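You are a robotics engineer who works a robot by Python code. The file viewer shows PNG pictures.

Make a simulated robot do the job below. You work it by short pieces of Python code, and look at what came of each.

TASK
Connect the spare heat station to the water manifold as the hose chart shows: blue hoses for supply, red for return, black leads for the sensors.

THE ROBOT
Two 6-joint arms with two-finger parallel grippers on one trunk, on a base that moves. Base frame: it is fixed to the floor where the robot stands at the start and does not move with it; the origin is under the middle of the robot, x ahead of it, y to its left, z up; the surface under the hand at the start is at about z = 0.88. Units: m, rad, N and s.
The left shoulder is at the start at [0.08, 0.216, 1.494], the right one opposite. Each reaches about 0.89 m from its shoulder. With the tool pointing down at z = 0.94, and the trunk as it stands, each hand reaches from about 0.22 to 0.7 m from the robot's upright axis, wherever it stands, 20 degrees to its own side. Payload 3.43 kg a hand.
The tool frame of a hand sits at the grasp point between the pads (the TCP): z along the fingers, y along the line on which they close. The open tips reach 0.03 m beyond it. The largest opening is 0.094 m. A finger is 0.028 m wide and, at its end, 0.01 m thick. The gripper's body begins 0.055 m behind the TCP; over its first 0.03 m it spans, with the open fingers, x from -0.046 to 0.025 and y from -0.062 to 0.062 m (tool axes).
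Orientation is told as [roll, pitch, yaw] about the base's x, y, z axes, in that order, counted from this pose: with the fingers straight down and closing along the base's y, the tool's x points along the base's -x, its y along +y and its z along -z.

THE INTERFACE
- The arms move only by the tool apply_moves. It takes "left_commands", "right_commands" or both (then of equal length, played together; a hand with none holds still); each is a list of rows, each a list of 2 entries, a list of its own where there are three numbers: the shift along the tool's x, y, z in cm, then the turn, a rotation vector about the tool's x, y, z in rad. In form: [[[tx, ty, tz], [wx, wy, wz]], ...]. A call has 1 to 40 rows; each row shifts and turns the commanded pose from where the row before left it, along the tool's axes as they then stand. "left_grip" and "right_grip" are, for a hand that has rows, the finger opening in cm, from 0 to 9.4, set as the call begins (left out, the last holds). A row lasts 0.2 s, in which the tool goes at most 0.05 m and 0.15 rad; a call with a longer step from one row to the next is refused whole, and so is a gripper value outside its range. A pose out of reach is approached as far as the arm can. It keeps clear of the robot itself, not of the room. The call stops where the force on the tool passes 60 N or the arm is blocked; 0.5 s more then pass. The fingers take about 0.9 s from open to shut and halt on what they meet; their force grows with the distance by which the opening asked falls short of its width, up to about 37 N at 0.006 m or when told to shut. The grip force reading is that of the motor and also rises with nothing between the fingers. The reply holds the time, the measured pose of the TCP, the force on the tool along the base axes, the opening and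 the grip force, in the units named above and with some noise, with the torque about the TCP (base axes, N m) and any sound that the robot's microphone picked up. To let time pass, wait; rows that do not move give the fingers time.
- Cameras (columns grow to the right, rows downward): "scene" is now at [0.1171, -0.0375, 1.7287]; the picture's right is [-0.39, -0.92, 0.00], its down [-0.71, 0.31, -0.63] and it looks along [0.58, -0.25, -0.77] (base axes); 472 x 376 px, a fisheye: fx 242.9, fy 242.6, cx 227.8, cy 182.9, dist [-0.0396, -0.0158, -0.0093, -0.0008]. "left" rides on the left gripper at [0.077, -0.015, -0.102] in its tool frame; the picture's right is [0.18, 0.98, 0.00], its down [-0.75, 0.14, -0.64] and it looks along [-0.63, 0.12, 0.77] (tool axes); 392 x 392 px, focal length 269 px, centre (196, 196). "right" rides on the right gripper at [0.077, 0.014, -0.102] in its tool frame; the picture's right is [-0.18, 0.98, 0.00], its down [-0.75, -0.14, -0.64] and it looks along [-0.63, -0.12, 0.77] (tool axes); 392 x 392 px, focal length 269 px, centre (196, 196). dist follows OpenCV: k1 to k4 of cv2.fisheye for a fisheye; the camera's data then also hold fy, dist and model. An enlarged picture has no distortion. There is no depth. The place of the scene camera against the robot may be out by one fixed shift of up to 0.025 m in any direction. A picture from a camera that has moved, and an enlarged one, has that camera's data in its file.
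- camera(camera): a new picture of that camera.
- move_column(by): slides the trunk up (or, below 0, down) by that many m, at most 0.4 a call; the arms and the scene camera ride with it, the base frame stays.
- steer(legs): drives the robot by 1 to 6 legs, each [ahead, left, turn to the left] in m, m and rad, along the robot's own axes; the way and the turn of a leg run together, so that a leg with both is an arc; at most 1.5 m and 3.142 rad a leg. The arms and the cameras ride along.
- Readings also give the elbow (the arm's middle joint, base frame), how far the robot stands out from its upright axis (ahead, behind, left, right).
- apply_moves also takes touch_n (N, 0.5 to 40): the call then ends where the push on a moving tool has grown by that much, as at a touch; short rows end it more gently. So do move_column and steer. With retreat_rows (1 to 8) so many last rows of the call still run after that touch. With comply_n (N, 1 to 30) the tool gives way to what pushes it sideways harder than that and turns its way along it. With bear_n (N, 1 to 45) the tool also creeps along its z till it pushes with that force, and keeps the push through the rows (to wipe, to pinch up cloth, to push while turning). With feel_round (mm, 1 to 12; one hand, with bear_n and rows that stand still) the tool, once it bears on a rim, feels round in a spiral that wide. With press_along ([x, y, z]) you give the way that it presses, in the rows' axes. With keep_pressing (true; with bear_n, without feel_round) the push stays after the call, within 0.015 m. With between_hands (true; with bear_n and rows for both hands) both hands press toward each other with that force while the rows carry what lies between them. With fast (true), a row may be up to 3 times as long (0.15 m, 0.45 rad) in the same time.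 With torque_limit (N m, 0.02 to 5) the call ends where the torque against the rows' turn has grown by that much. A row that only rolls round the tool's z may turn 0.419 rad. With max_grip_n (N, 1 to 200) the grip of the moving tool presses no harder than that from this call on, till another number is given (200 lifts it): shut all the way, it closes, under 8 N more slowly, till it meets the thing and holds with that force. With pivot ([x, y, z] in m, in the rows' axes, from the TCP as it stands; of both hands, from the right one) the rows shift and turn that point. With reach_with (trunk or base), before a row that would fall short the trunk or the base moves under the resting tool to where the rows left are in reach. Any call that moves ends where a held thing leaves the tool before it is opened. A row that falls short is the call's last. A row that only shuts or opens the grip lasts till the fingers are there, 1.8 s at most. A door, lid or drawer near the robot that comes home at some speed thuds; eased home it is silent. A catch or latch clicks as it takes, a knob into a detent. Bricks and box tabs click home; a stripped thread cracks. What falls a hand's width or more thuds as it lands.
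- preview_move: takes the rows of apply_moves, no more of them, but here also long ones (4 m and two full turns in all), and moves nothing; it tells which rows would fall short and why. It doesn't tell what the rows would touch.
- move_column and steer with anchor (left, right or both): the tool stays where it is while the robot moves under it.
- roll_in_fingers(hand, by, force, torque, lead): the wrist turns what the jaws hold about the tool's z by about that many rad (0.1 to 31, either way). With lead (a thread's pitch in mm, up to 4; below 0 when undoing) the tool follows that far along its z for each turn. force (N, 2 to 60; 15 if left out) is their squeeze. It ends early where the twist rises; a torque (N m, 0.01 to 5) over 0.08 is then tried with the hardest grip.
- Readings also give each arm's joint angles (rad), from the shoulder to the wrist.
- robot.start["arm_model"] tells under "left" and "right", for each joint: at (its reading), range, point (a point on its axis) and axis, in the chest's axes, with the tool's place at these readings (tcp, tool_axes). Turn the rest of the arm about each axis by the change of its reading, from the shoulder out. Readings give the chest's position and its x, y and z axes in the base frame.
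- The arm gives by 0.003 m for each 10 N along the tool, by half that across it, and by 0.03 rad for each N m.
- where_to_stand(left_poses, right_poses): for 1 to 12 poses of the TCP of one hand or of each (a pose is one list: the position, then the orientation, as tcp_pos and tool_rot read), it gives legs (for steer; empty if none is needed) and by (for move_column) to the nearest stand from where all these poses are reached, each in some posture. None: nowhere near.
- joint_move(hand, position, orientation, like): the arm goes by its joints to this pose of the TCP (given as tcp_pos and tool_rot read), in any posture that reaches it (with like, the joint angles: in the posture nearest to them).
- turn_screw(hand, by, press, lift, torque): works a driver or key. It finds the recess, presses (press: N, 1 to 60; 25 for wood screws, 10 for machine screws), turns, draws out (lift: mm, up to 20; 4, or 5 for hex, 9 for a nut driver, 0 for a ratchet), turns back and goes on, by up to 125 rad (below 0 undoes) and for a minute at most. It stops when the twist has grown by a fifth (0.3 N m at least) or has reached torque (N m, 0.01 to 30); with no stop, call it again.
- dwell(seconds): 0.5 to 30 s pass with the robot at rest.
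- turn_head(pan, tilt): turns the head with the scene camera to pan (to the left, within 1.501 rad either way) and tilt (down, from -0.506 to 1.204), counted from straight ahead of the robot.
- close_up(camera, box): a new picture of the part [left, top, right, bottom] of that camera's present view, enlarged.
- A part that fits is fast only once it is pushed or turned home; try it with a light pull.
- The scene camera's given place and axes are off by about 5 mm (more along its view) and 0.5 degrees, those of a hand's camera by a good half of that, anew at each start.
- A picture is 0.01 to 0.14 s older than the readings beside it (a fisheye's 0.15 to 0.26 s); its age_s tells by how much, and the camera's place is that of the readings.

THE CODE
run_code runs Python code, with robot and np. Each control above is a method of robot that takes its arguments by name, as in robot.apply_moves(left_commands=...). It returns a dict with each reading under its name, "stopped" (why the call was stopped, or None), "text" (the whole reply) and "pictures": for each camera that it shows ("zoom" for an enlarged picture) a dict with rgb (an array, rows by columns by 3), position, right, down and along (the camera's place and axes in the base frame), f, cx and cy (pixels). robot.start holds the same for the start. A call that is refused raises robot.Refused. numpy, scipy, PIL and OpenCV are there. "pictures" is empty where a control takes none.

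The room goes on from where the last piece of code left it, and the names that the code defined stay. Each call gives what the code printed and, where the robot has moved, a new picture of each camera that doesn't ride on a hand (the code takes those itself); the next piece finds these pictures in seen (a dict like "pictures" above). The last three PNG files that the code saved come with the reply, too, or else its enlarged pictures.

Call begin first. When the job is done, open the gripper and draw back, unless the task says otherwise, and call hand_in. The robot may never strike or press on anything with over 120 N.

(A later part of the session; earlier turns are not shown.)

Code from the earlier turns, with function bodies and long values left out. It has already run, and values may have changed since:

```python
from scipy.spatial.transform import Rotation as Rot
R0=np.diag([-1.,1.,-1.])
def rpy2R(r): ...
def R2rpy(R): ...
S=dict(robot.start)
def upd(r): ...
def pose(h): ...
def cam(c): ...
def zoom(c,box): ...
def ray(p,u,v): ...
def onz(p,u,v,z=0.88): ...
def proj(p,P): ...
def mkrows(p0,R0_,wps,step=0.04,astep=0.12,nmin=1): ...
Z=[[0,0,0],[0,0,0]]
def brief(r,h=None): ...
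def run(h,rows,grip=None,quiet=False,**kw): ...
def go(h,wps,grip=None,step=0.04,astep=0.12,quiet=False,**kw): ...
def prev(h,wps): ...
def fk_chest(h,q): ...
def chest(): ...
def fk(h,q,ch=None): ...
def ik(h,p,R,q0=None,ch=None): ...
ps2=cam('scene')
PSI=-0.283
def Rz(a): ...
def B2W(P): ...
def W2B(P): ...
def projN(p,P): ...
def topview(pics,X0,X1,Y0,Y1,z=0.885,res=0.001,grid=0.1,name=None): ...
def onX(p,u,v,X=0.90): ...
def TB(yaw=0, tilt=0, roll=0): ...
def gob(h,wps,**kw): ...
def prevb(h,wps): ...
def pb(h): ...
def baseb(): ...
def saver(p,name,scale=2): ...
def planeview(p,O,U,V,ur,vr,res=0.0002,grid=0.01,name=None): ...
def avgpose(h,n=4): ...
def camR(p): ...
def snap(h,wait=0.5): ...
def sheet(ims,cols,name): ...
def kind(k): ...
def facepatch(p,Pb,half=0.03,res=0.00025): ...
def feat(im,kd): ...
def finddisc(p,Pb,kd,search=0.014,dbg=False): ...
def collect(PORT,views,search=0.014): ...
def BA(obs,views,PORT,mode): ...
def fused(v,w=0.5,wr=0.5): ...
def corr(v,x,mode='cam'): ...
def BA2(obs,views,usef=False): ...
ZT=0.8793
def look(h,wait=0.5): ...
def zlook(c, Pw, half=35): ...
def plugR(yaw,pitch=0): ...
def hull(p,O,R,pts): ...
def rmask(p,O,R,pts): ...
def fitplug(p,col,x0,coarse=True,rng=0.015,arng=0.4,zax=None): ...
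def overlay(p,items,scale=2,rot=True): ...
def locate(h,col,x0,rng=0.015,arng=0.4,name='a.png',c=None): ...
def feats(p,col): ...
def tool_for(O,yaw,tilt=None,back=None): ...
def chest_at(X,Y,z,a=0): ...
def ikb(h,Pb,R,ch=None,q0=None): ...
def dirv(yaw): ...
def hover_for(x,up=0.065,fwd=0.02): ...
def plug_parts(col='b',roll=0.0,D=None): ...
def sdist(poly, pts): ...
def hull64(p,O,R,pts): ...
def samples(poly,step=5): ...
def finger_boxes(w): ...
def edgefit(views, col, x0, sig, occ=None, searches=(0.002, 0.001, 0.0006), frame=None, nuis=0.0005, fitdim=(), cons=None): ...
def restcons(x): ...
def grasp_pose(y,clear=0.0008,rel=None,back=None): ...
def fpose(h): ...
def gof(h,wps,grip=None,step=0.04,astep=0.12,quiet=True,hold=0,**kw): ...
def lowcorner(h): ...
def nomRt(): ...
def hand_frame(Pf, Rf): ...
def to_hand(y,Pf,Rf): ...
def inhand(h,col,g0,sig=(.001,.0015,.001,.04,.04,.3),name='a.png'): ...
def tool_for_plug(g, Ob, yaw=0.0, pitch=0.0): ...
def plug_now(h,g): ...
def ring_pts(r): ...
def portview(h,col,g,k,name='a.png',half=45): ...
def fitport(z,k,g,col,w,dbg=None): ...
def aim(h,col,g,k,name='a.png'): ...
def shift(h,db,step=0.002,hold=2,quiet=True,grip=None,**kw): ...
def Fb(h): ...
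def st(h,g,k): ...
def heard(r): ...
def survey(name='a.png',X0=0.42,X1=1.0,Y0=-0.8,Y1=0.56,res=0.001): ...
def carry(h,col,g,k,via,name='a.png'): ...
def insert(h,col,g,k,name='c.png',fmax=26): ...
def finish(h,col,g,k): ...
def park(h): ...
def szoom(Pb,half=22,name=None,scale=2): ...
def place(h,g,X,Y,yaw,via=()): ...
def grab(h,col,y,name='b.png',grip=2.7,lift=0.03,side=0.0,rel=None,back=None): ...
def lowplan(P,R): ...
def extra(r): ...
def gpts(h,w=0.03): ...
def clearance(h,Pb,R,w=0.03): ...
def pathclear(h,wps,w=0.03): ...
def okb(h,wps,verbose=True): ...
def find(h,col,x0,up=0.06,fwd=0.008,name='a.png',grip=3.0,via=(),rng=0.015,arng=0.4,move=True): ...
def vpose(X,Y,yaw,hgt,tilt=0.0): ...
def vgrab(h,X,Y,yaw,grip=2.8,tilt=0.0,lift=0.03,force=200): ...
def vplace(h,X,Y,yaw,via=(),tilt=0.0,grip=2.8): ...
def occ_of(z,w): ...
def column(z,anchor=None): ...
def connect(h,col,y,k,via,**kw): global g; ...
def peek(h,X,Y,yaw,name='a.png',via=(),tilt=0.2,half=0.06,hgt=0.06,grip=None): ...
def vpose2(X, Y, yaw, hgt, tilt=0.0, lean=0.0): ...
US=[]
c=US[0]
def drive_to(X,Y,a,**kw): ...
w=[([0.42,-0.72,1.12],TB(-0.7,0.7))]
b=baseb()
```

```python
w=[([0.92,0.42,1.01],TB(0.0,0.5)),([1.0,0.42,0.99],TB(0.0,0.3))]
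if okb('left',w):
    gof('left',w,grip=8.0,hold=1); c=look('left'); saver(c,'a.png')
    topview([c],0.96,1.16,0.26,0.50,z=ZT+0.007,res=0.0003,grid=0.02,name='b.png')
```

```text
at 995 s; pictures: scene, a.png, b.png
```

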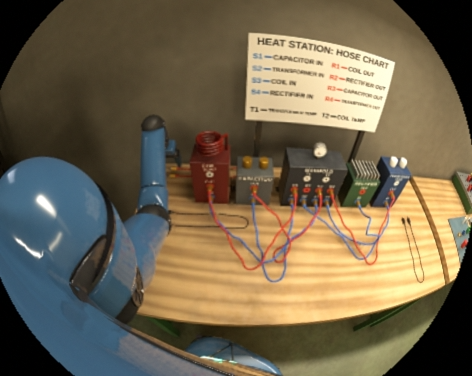

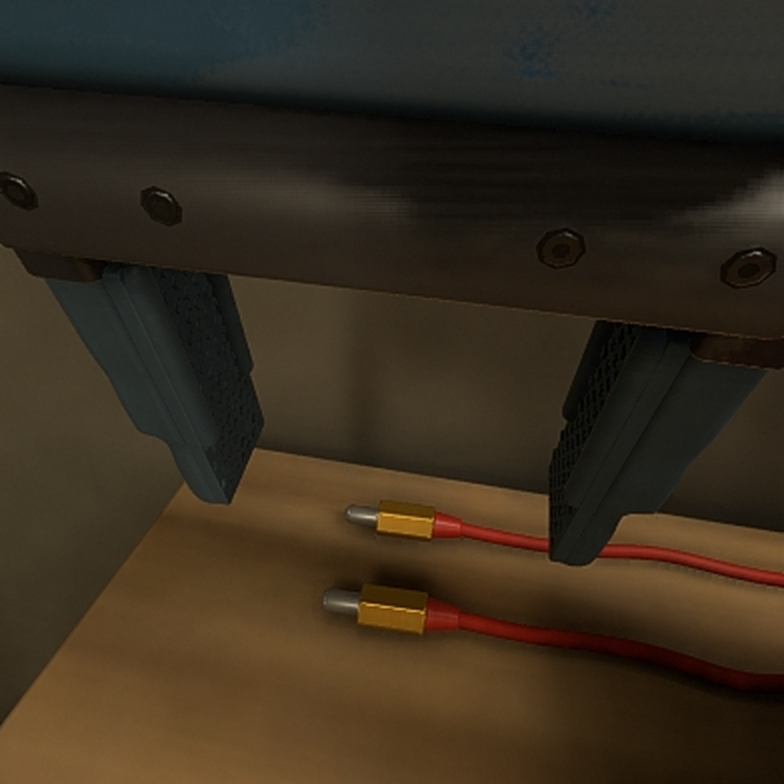

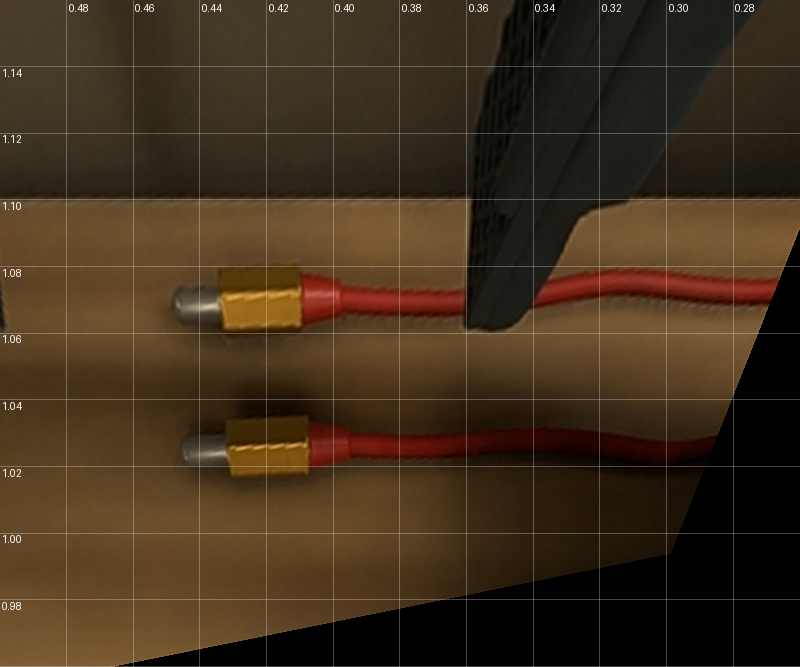

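```python
L=0.07
w=[vpose2(1.0,0.425,-0.8,0.07,0,0.2),vpose2(1.02,0.42,-1.57,0.045,0,0.1),vpose2(1.0255,0.419,-1.57,0.018,0,L)]
fin=vpose2(1.0255,0.419,-1.57,0.0003,0,L)
if okb('left',w+[fin]):
    gof('left',w,grip=2.8,hold=2,step=0.02)
    r=gof('left',[fin],step=0.002,touch_n=3); print('low',lowcorner('left'),r['stopped'],pb('left'))
    c=look('left'); saver(c,'a.png')
```

```text
low 0.002389894879460619 None [1.0224 0.4169 0.9118]
at 1002 s; pictures: scene, a.png
```

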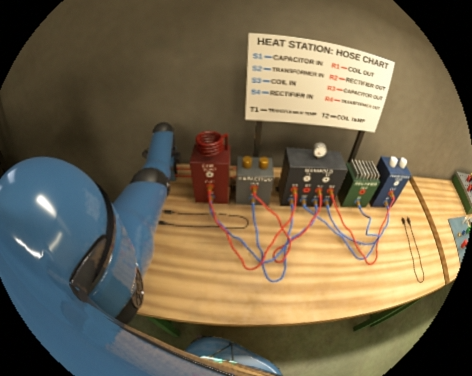

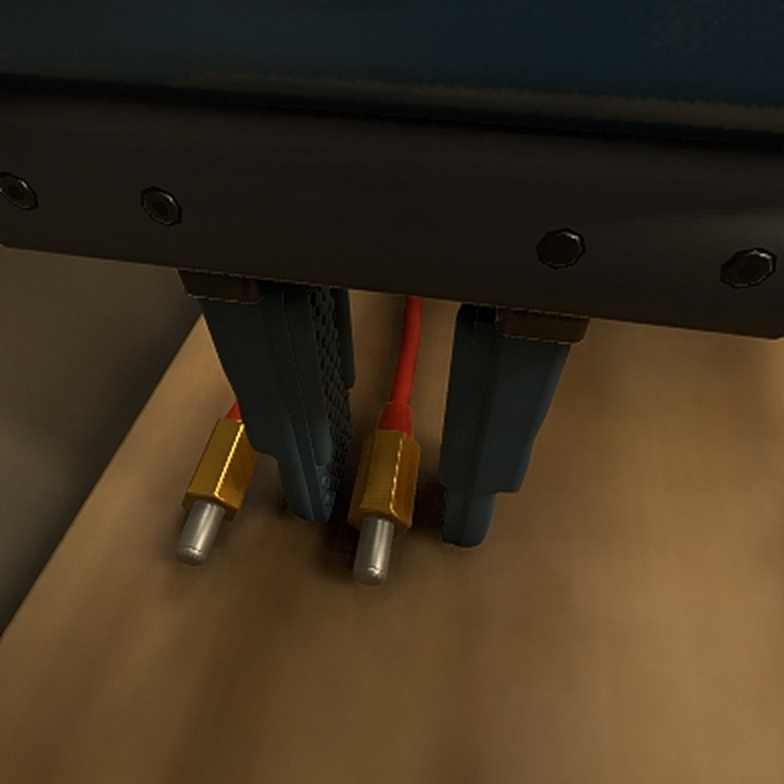

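```python
run('left',[Z]*7,grip=0.0,quiet=True,max_grip_n=200); print(S['left_width'])
w=[vpose2(1.02,0.425,-1.57,0.03,0,0.1),vpose2(1.015,0.46,-1.57,0.12,0,0.3),vpose2(1.0,0.52,-1.57,0.2,0,0.5)]
if okb('left',w):
    r=gof('left',w,step=0.005,astep=0.03,touch_n=4); print(r['stopped'],Fb('left'),S['left_width'],W2B(S['left_elbow']))
c=look('left'); saver(c,'a.png'); szoom([1.0,0.38,0.95],45,'b.png')
```

```text
0.0141
None [ 0.6286  0.7035 -0.6   ] 0.0141 [0.6439 0.4143 1.1141]
at 1015 s; pictures: scene, a.png, b.png
```

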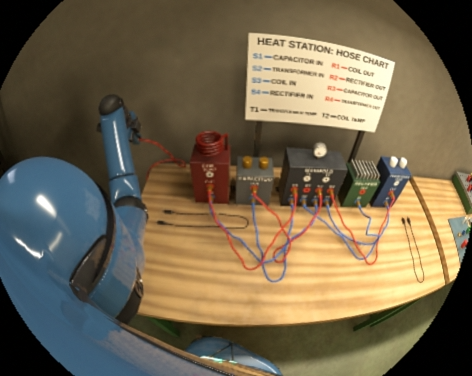

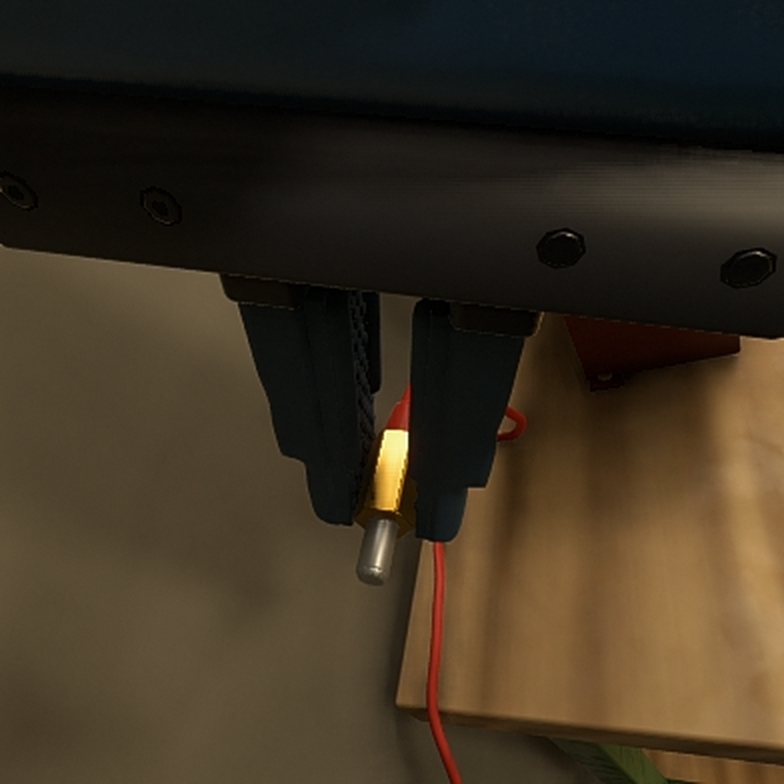

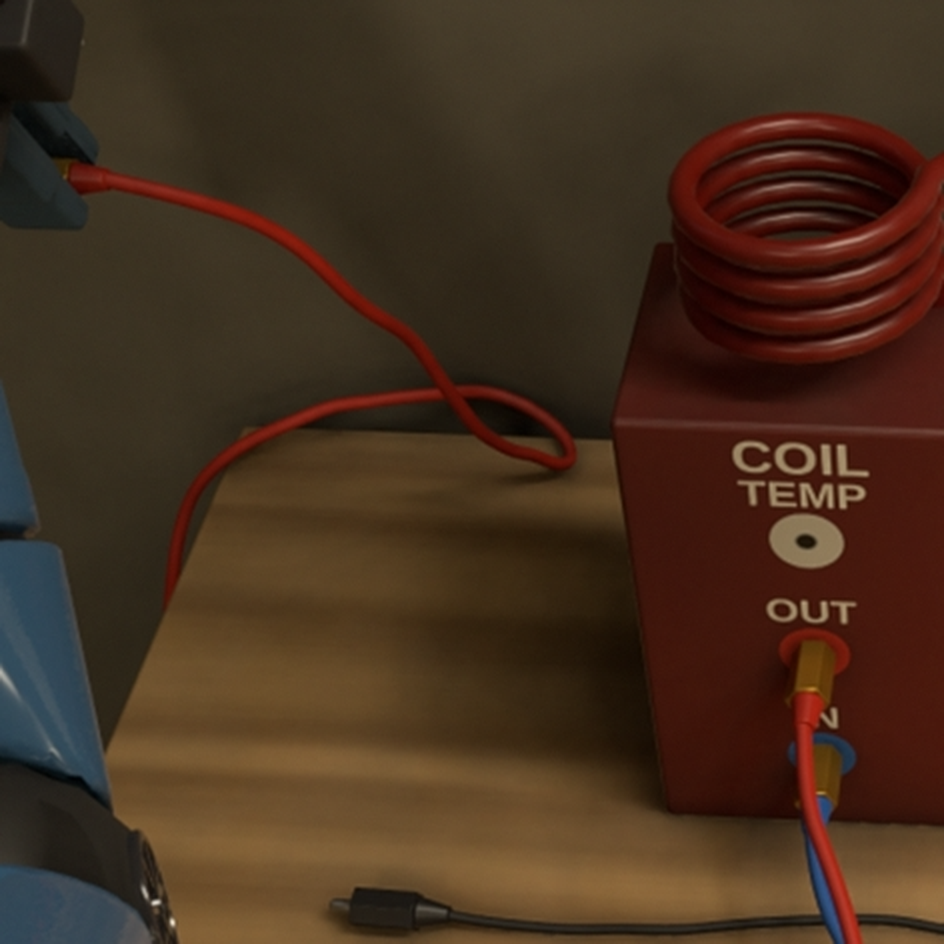

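```python
r=upd(robot.move_column(by=0.16,touch_n=4)); extra(r); print(r['stopped'],pb('left'),Fb('left'))
w=[vpose2(0.95,0.46,-1.57,0.46,0,0.75)]
if okb('left',w):
    r=gof('left',w,step=0.005,astep=0.03,touch_n=4); print(r['stopped'],Fb('left'),S['left_width'],W2B(S['left_elbow']))
c=look('left'); saver(c,'a.png'); szoom([1.0,0.45,1.0],55,'b.png')
```

```text
None [0.9847 0.5212 1.275 ] [ 0.0926  0.7559 -0.1   ]
None [-0.4311  1.1243 -0.5   ] 0.0141 [0.6346 0.4035 1.2482]
at 1034 s; pictures: scene, a.png, b.png
```

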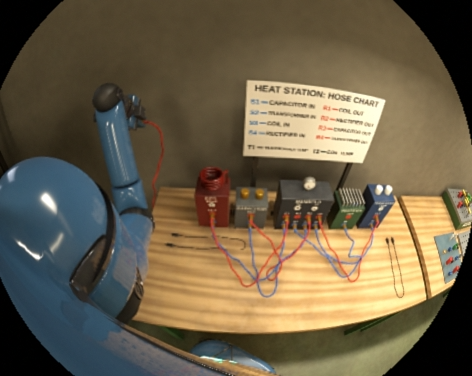

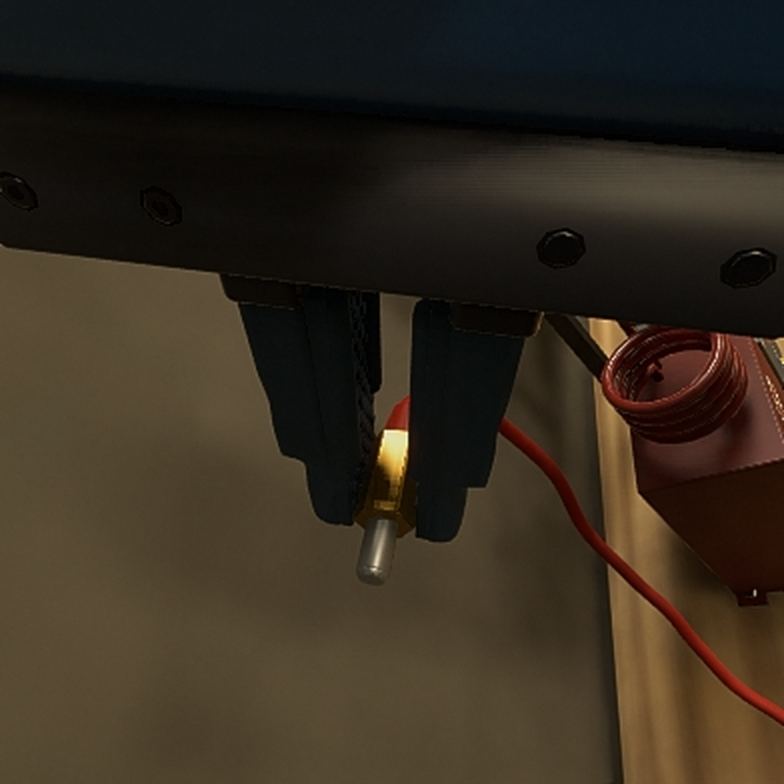

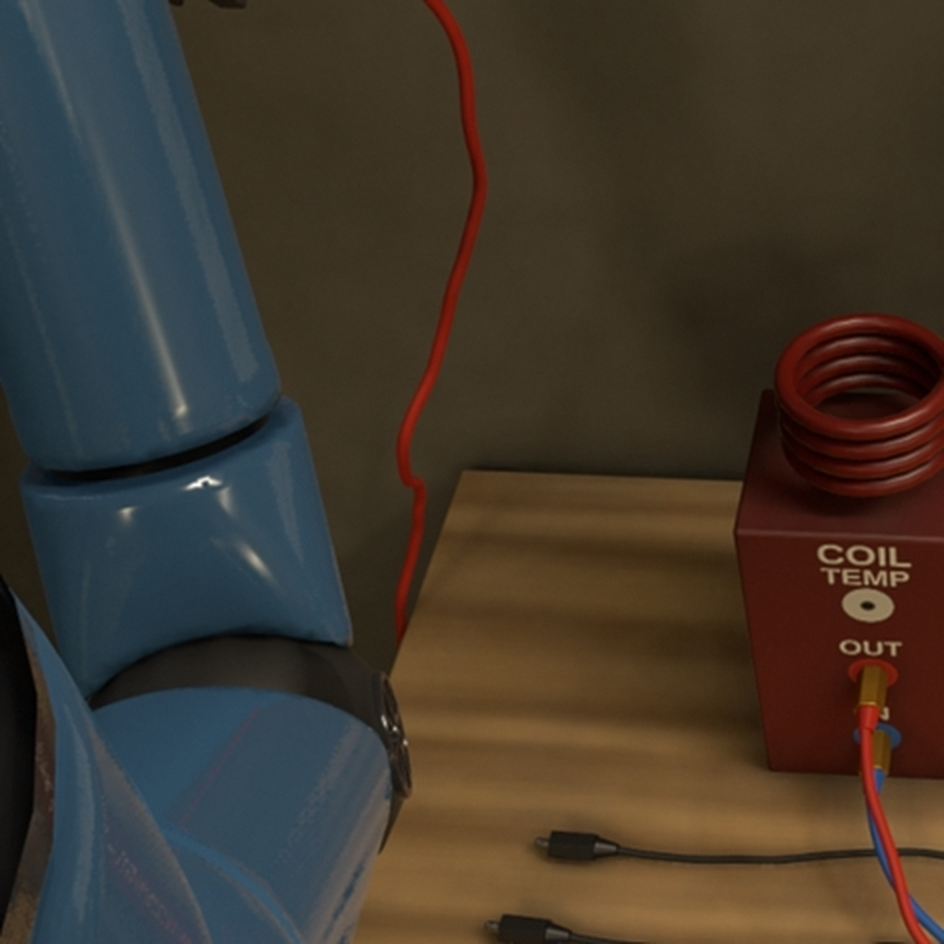

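```python
w=[vpose2(0.93,0.46,-1.57,0.60,0,1.05),vpose2(0.92,0.45,-1.57,0.70,0,1.25)]
if okb('left',w):
    r=gof('left',w,step=0.005,astep=0.03,touch_n=4); print(r['stopped'],Fb('left'),S['left_width'],pb('left'))
upd(robot.dwell(seconds=1.5)); szoom([0.95,0.45,1.05],70,'b.png')
```

```text
None [ 0.5115 -0.6844 -1.1   ] 0.0141 [0.8908 0.4497 1.6073]
at 1046 s; pictures: scene, b.png
```

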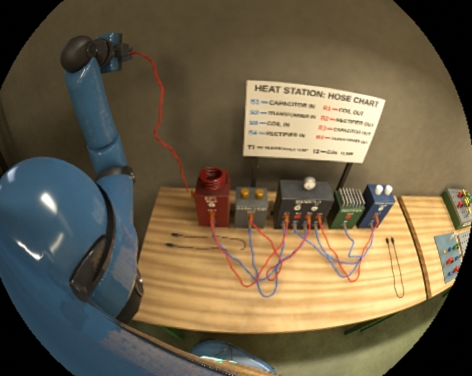

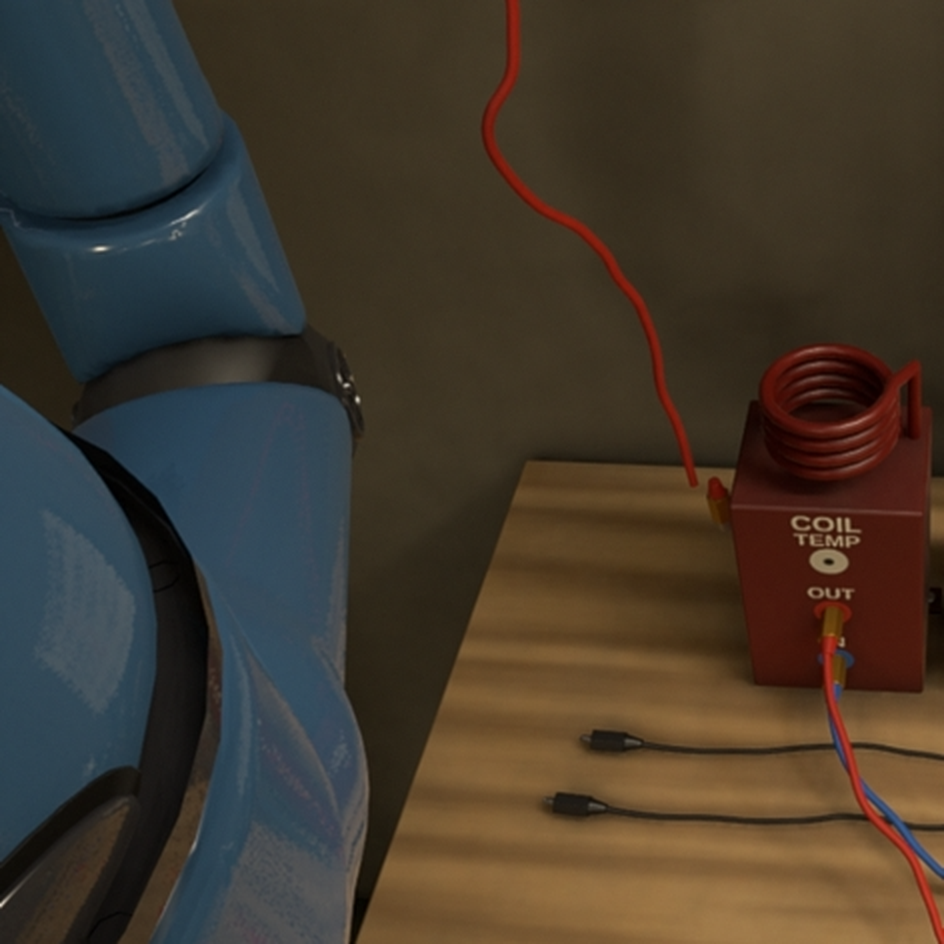

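```python
ims=[]
for i in range(3):
    r=upd(robot.dwell(seconds=1.3)); extra(r); ims.append(szoom([0.92,0.37,1.02],35,scale=1))
sheet(ims,3,'a.png')
```

```text
at 1051 s; pictures: scene, a.png
```

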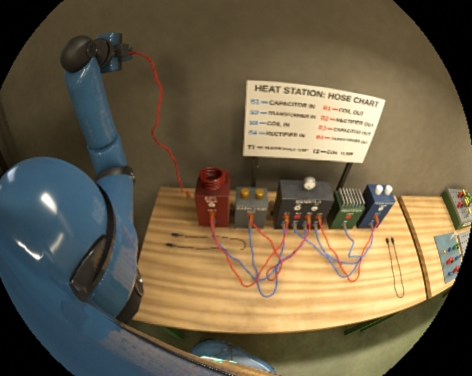

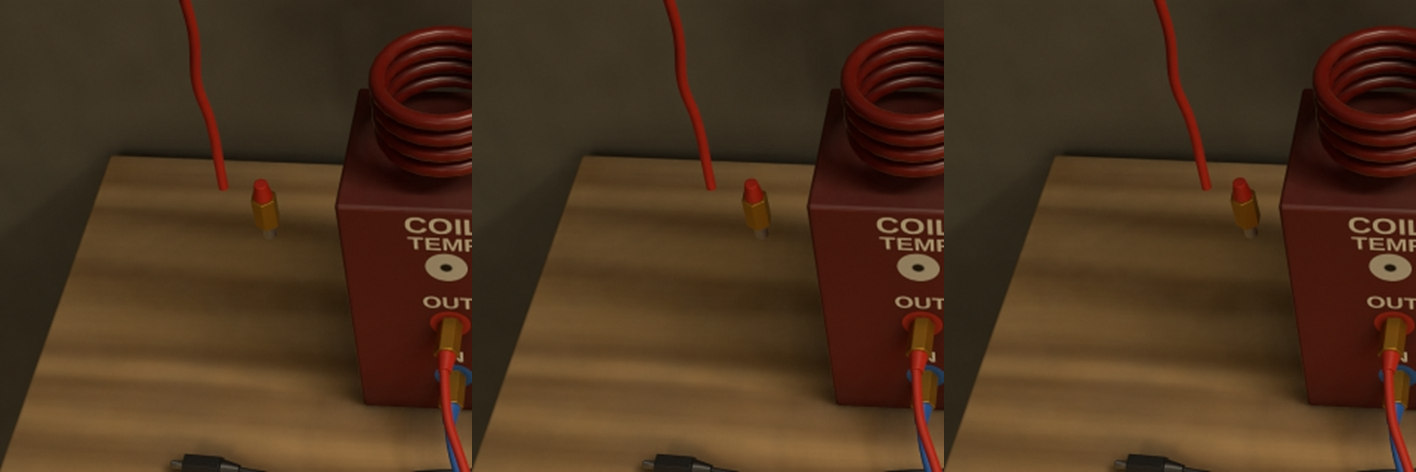

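```python
w=[vpose2(0.84,0.46,-1.57,0.66,0,1.2)]
if okb('left',w): gof('left',w,step=0.008)
upd(robot.turn_head(pan=0.3,tilt=0.8))
b=baseb()
def drive_arc(X,Y,a,**kw):
    b=baseb(); th=a-b[2]; d=(Rz(-b[2])@np.array([X-b[0],Y-b[1],0]))[:2]
    if abs(th)>1e-3:
        V=np.array([[np.sin(th),-(1-np.cos(th))],[1-np.cos(th),np.sin(th)]])/th; d=np.linalg.solve(V,d)
    r=upd(robot.steer(legs=[[float(d[0]),float(d[1]),float(th)]],**kw)); extra(r); print('base',baseb(),r['stopped'])
drive_arc(0.13,0.12,-0.3,anchor='left'); print(pb('left'),S['left_joint angles'])
w=[vpose2(0.72,0.43,-1.57,0.64,0,1.2)]
if okb('left',w): gof('left',w,step=0.008)
drive_arc(0.02,0.05,0.0,anchor='left'); print(pb('left'),S['left_joint angles'])
upd(robot.turn_head(pan=0.0,tilt=0.8))
```

```text
PREVIEW left hand would fall short: row 1, 2 (row 1: joint 5 at its end (1 is at the shoulder); short by 0.012 m and 0.017 rad; no clear posture reaches the last pose from here; it does with the base -0.1 m ahead and 0.0 to the left; it does with the tool turned by [0.017, -0.192, 0.175] rad about the base axes; with reach_with the robot looks for a place from which the rows are in reach)
base [ 0.133   0.1211 -0.296 ] None
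[0.893  0.4493 1.605 ] [0.621, 1.112, 0.0, 1.798, 0.307, -1.667, -1.644]
PREVIEW left hand would fall short: row 3, 4 (row 3: joint 5 at its end (1 is at the shoulder); short by 0.016 m and 0.017 rad; no clear posture reaches the last pose from here; it does with the base -0.1 m ahead and 0.0 to the left; it does with the tool turned by [-0.122, -0.157, -0.175] rad about the base axes; with reach_with the robot looks for a place from which the rows are in reach)
base [ 0.0177  0.0553 -0.001 ] None
[0.8936 0.4495 1.6059] [0.295, 1.443, 0.0, 0.853, 0.314, -1.077, -1.819]
at 1062 s; pictures: scene
```

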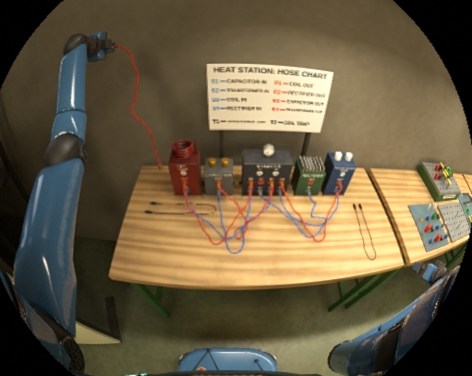

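```python
def apose(X,Y,h,az,lean,yawrel=-1.57):
    R=Rz(PSI+az)@Rot.from_euler('y',-lean).as_matrix()@Rz(yawrel)@R0
    return np.array([X,Y,ZT+h])-0.03*W2B(R[:,2]),R
path=[apose(0.72,0.43,0.66,0.15,1.3),apose(0.60,0.30,0.64,0.05,1.4),apose(0.56,0.04,0.60,-0.35,1.35),apose(0.54,0.02,0.52,-0.35,1.2)]
q=S['left_joint angles']
for P,R in path: q,e,m=ik('left',B2W(P),R,q); print(q.round(2),round(e,4),round(m,2))
if okb('left',path):
    gof('left',path,step=0.008,astep=0.03); upd(robot.dwell(seconds=1))
    szoom([0.55,-0.02,0.98],70,'a.png')
```

```text
[ 0.32  0.9   0.    2.    0.16 -1.61 -1.61] 0.0 0.4
[ 0.08  0.68  0.    2.53  0.03 -1.82 -1.57] 0.0 0.03
[-0.54  0.59  0.    2.5  -0.19 -1.73 -1.56] 0.0 0.07
[-0.63  0.43  0.    2.49 -0.26 -1.72 -1.51] 0.0 0.08
PREVIEW left hand would fall short: row 9, 10 (row 9: joint 3 at its end (1 is at the shoulder); short by 0.026 m and 0.035 rad; another posture of the arm reaches the last pose; with reach_with the robot looks for a place from which the rows are in reach)
at 1062 s; pictures: scene
```

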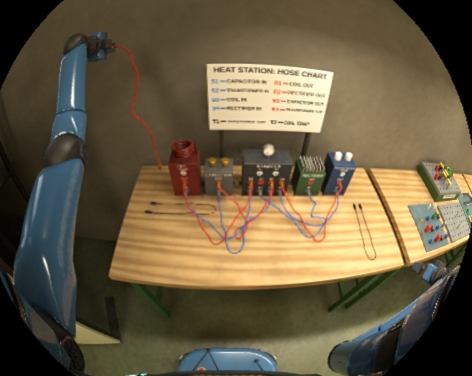

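```python
w=[apose(0.78,0.44,0.67,0.1,1.3)]
if okb('left',w): gof('left',w,step=0.008,astep=0.03)
drive_arc(-0.06,0.03,0.0,anchor='left')
path=[apose(0.62,0.36,0.64,0.1,1.35),apose(0.55,0.12,0.60,-0.2,1.3),apose(0.54,0.10,0.53,-0.2,1.15)]
q=S['left_joint angles']
for P,R in path: q,e,m=ik('left',B2W(P),R,q); print(q.round(2),round(e,4),round(m,2))
if okb('left',path):
    gof('left',path,step=0.008,astep=0.03); upd(robot.dwell(seconds=1))
    szoom([0.55,0.03,0.98],70,'a.png')
```

```text
base [-0.0629  0.0295 -0.001 ] None
[ 0.25  0.78  0.    2.15  0.15 -1.59 -1.6 ] 0.0 0.42
[-0.24  0.64  0.    2.39 -0.04 -1.74 -1.57] 0.0 0.17
[-0.31  0.53  0.    2.38 -0.1  -1.76 -1.54] 0.0 0.19
at 1084 s; pictures: scene, a.png
```

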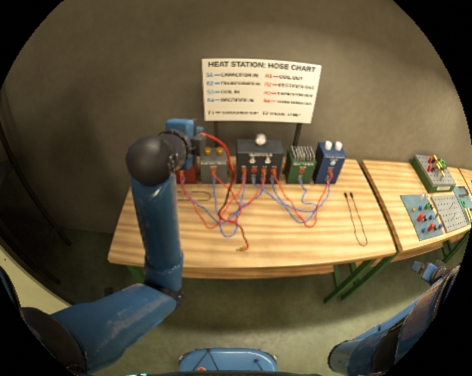

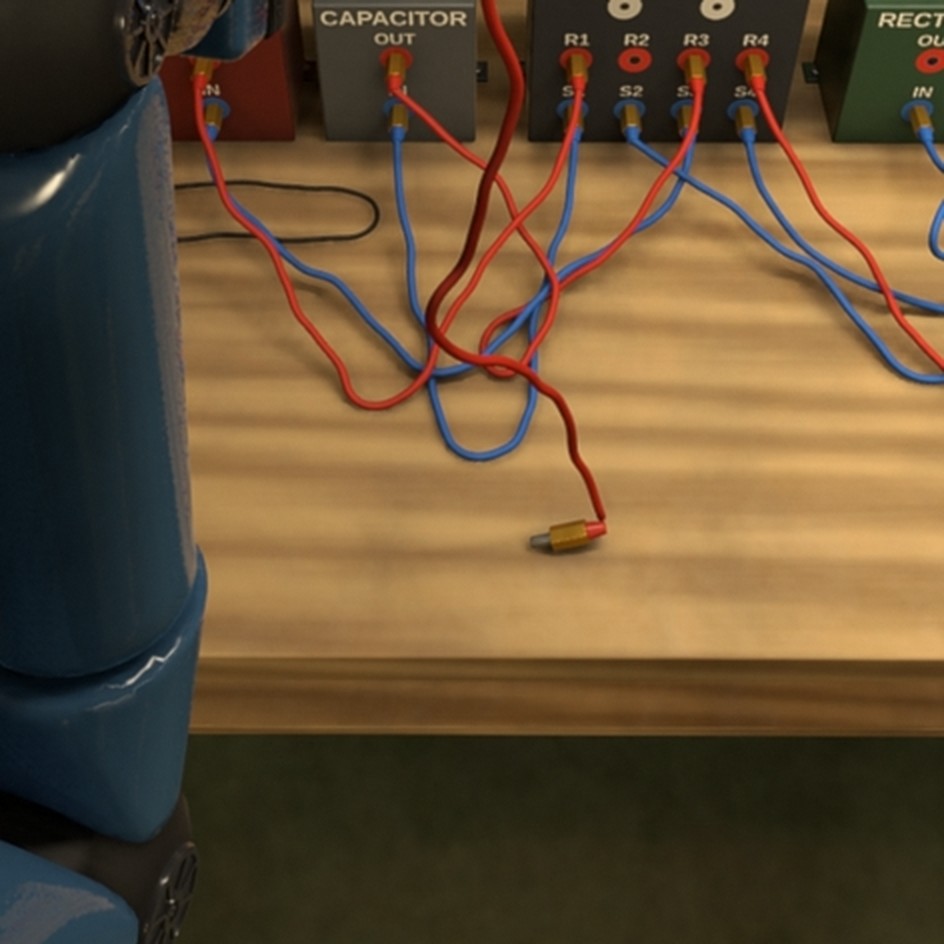

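```python
path=[apose(0.54,0.32,0.46,0.1,1.0),apose(0.55,0.53,0.28,0.3,0.6),apose(0.56,0.51,0.12,0.15,0.2),apose(0.56,0.47,0.04,0.0,0.05)]
q=S['left_joint angles']
for P,R in path: q,e,m=ik('left',B2W(P),R,q); print(q.round(2),round(e,4),round(m,2))
if okb('left',path):
    gof('left',path,step=0.01,astep=0.04); print(S['left_width'])
    print(vplace('left',0.56,0.47,-1.57))
    gof('left',[([0.52,0.52,1.05],TB(0.3,0.5))])
    upd(robot.turn_head(pan=0.0,tilt=0.85)); survey('a.png')
```

```text
[ 0.18  0.42  0.    2.36  0.07 -1.78 -1.6 ] 0.0 0.2
[ 0.55  0.47  0.    1.75  0.14 -1.63 -1.77] 0.0 0.38
[ 0.49  0.61  0.    1.1   0.07 -1.52 -1.9 ] 0.0 0.49
[ 0.41  0.74  0.    0.63  0.02 -1.32 -1.98] 0.0 0.59
0.0141
PREVIEW left hand would fall short: row 2 (row 2: the arm is stretched; short by 0.019 m and 0.0 rad; the last pose is in reach with the trunk moved by -0.15 m; with reach_with the robot looks for a place from which the rows are in reach)
False
at 1106 s; pictures: scene, a.png
```

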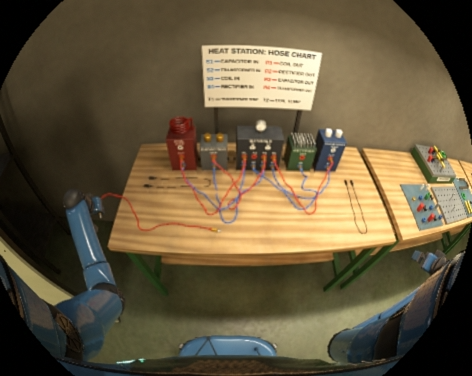

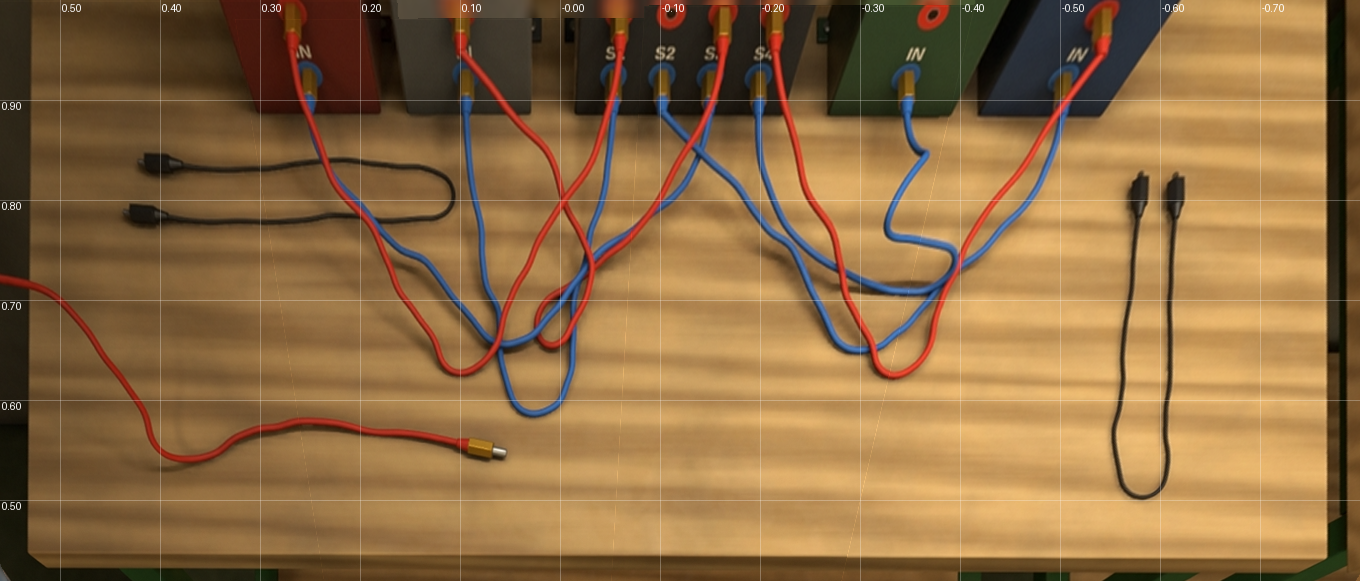

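```python
drive_arc(0.12,0.0,0.0,anchor='left')
w=[vpose(0.56,0.49,-0.8,0.10,0.2)]
if okb('left',w): gof('left',w,step=0.02,astep=0.08)
ok=vplace('left',0.58,0.47,-1.5); print(ok)
if ok:
    gof('left',[([0.58,0.56,1.06],TB(0.3,0.5))]); survey('a.png',Y0=-0.3,res=0.0008); print(pb('right'))
```

```text
base [ 0.1189 -0.0025  0.002 ] None
True
[ 0.3845 -0.6062  1.1977]
at 1124 s; pictures: scene, a.png
```

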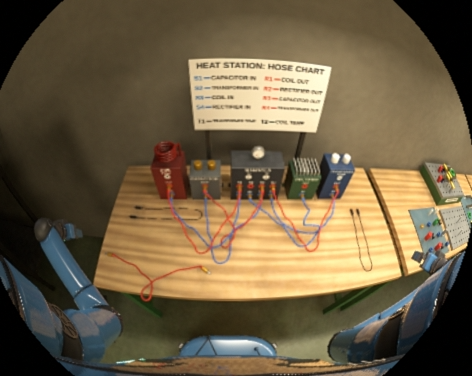

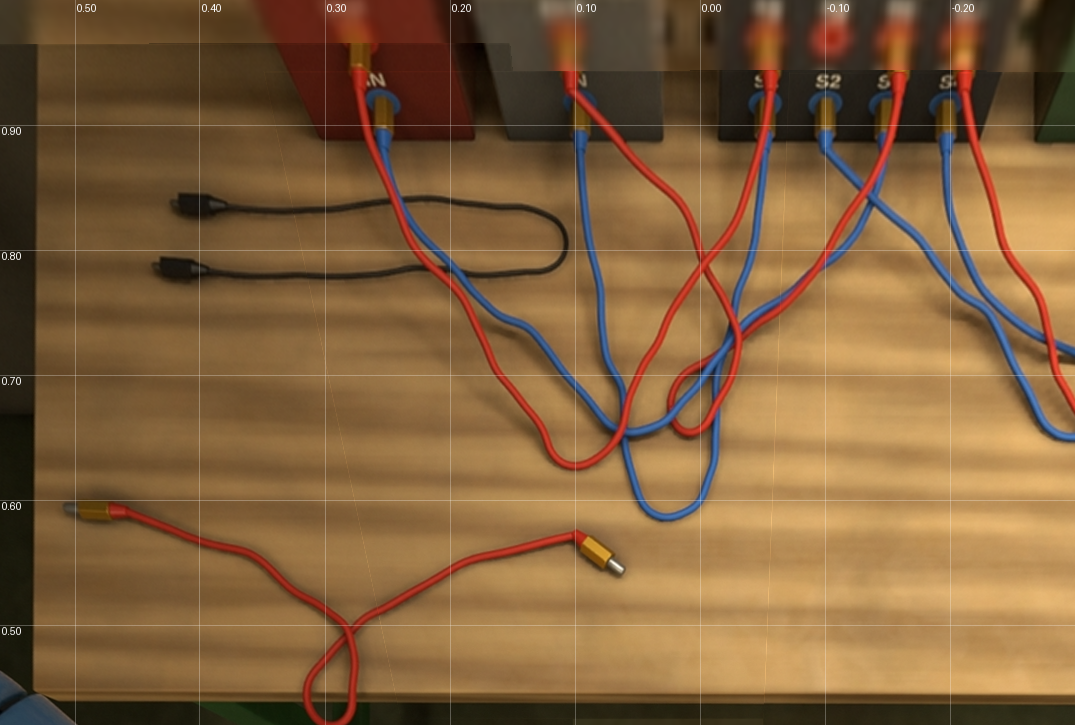

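```python
x0=[0.551,0.074,-2.3]
w=[([0.58,0.25,1.03],TB(-0.9,0.4)),vpose(0.546,0.069,-2.3,0.055,0.25)]
if okb('left',w):
    gof('left',w,grip=3.0,hold=1)
    y=find('left','r',x0,move=False)
    g=grab('left','r',y,lift=0.025) if y is not None else None
    if g is not None:
        w=[tool_for_plug(g,[0.555,-0.02,0.93],-1.6),tool_for_plug(g,[0.56,-0.13,0.96],-1.4)]
        if okb('left',w):
            gof('left',w,step=0.015,astep=0.08)
            drive_arc(0.12,-0.27,0.0,touch_n=5); print(pb('left')); survey('c.png')
```

```text
found [ 0.5525  0.0711  0.8853 -2.2259 -0.      0.0002] inl 0.96 n 162 q 0.67 0.85
low 0.0012 touch [0.  0.9 1.4]
before closing [ 0.0164  0.0001  0.0004  0.0006 -0.0073  0.019 ] inl 0.92
in hand [ 0.0152 -0.0006  0.0001 -0.0003  0.0195 -0.0114] 0.9836065573770492 61 w 0.0143
base [ 0.1187 -0.2654  0.003 ] None
[ 0.5574 -0.3699  0.9874]
at 1148 s; pictures: scene, a.png, b.png, c.png
```

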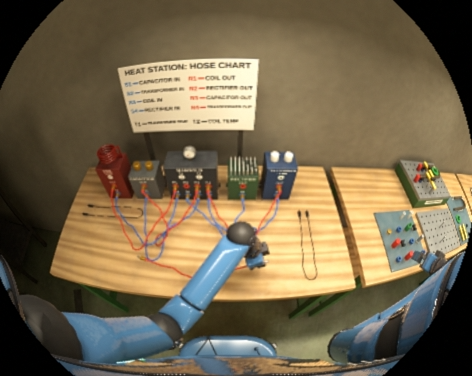

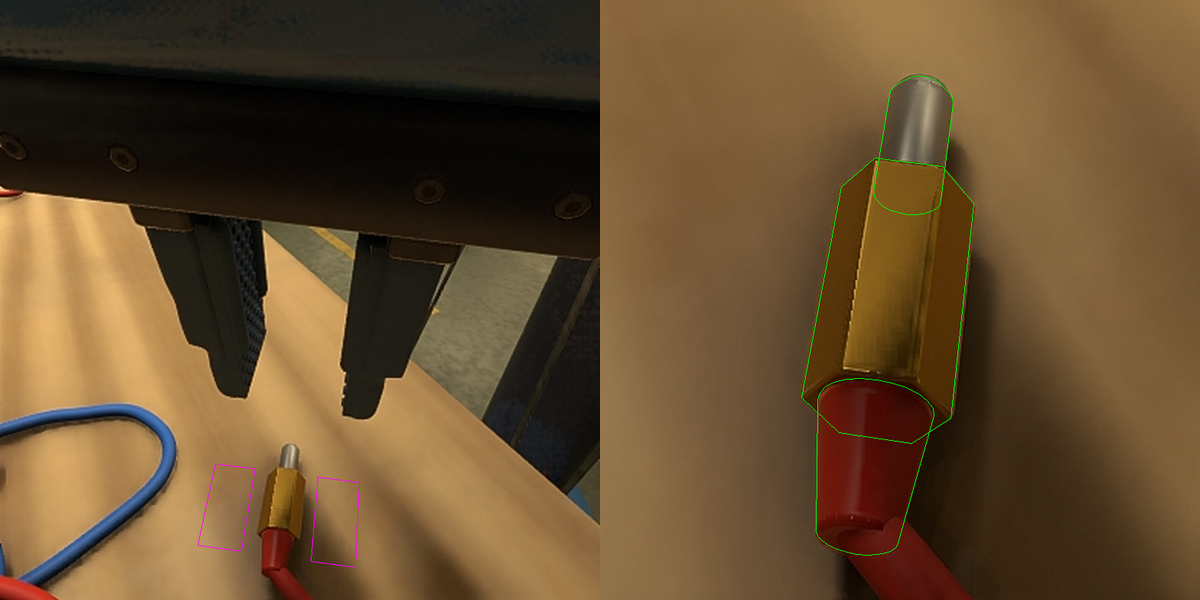

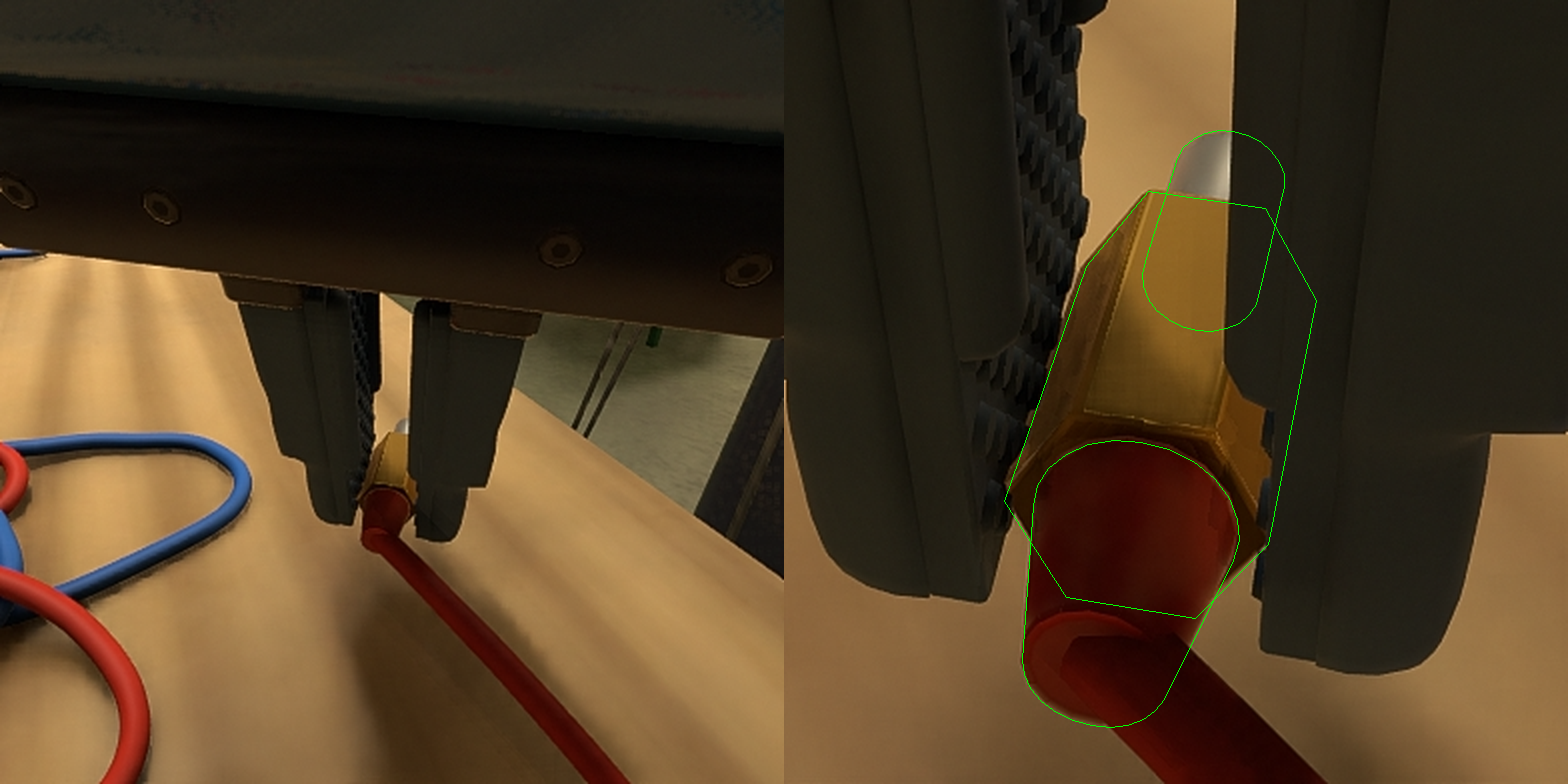

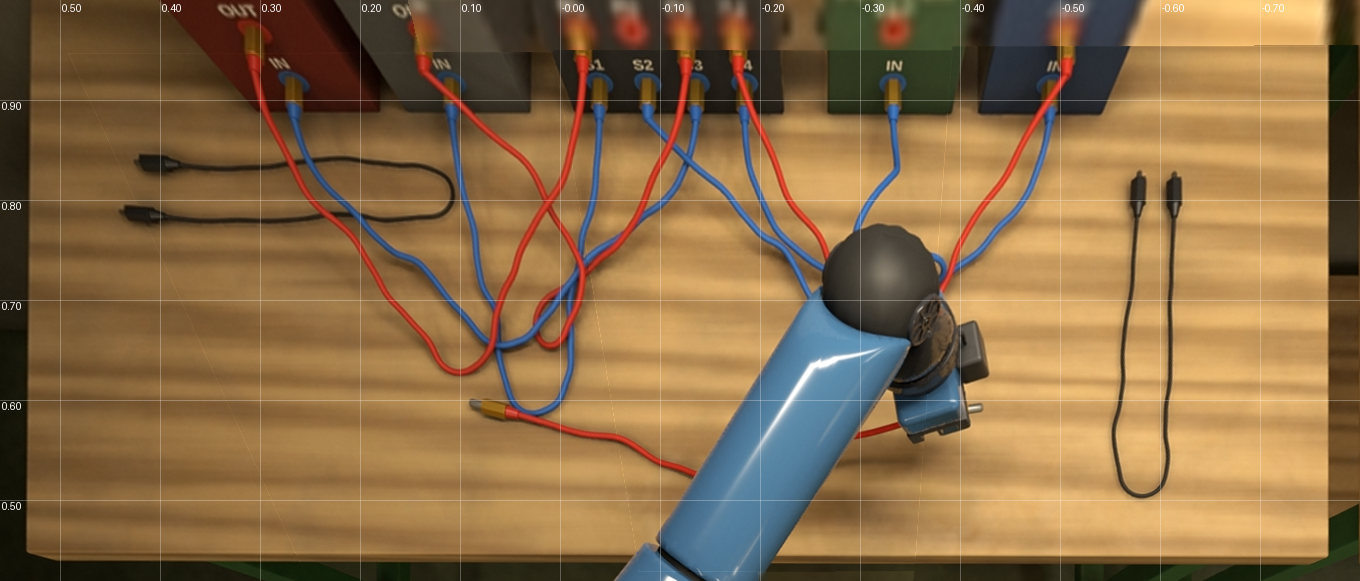

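```python
w=[tool_for_plug(g,[0.52,-0.53,0.95],-1.5)]
if okb('left',w):
    gof('left',w,step=0.01,astep=0.05)
    w=[tool_for_plug(g,[0.58,-0.45,1.0],-0.9,0.1),tool_for_plug(g,[0.68,-0.37,1.02],-0.4,0.1)]
    if okb('left',w):
        gof('left',w,step=0.02,astep=0.08)
        drive_arc(0.16,-0.30,0.0,anchor='left'); column(1.42,'left'); print(pb('right'))
        if carry('left','r',g,'rec_out',[([0.78,-0.332,1.01],-0.1)]) is not None:
            ok=insert('left','r',g,'rec_out'); print(ok)
            if ok:
                gof('left',[([0.79,-0.30,1.10],TB(0,0.6)),([0.62,0.22,1.09],TB(0.5,0.6))]); drive_arc(0.155,-0.116,0.0); park('right'); survey('a.png')
```

```text
base [ 0.1632 -0.3013  0.002 ] None
chest 1.4221
[ 0.4278 -0.9066  1.1201]
carried; F [-0.7  1.3 -0.3] w 0.0144 None
g [ 0.0151 -0.0006  0.0001 -0.0087  0.0212 -0.0055] inl 0.86 | port off [ 0.      0.0002 -0.0006] q 0.95 vis 0.31 | port-tip [ 0.0163 -0.0004  0.0005] yaw -0.007 pitch 0.000
g [ 0.0151 -0.0006  0.0001 -0.0103  0.0227  0.0037] inl 0.88 | port off [ 0.      0.0011 -0.0006] q 0.98 vis 0.22 | port-tip [ 0.008   0.0007 -0.0002] yaw -0.009 pitch 0.002
   >> heard: snap
-15.0:1(1,-1) -12.5:-0(0,-0) -10.8:0(0,0) -9.7:2(-0,-2) -9.1:4(0,-1) -5.9:3(-0,-0) -4.1:6(1,-0) -4.1:8(1,-2) -3.3:10(1,-1) -2.2:14(1,-0) -2.1:16(2,0) 1.6:11(0,-1)
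  O-port [ 1.5612  1.6287 -1.4163] yaw -0.008 pitch -0.013 F [-11.2   0.4  -0.7] M [0.02 0.31 0.02] w 0.0143
  O-port [ 1.8989  0.9062 -0.962 ] yaw -0.007 pitch 0.008 F [ 5.6  0.7 -1.4] M [-0.01 -0.08  0.  ] w 0.0143
pull test HELD
True
base [ 0.1522 -0.1185 -0.007 ] None
at 1190 s; pictures: scene, c.png, a.png
```

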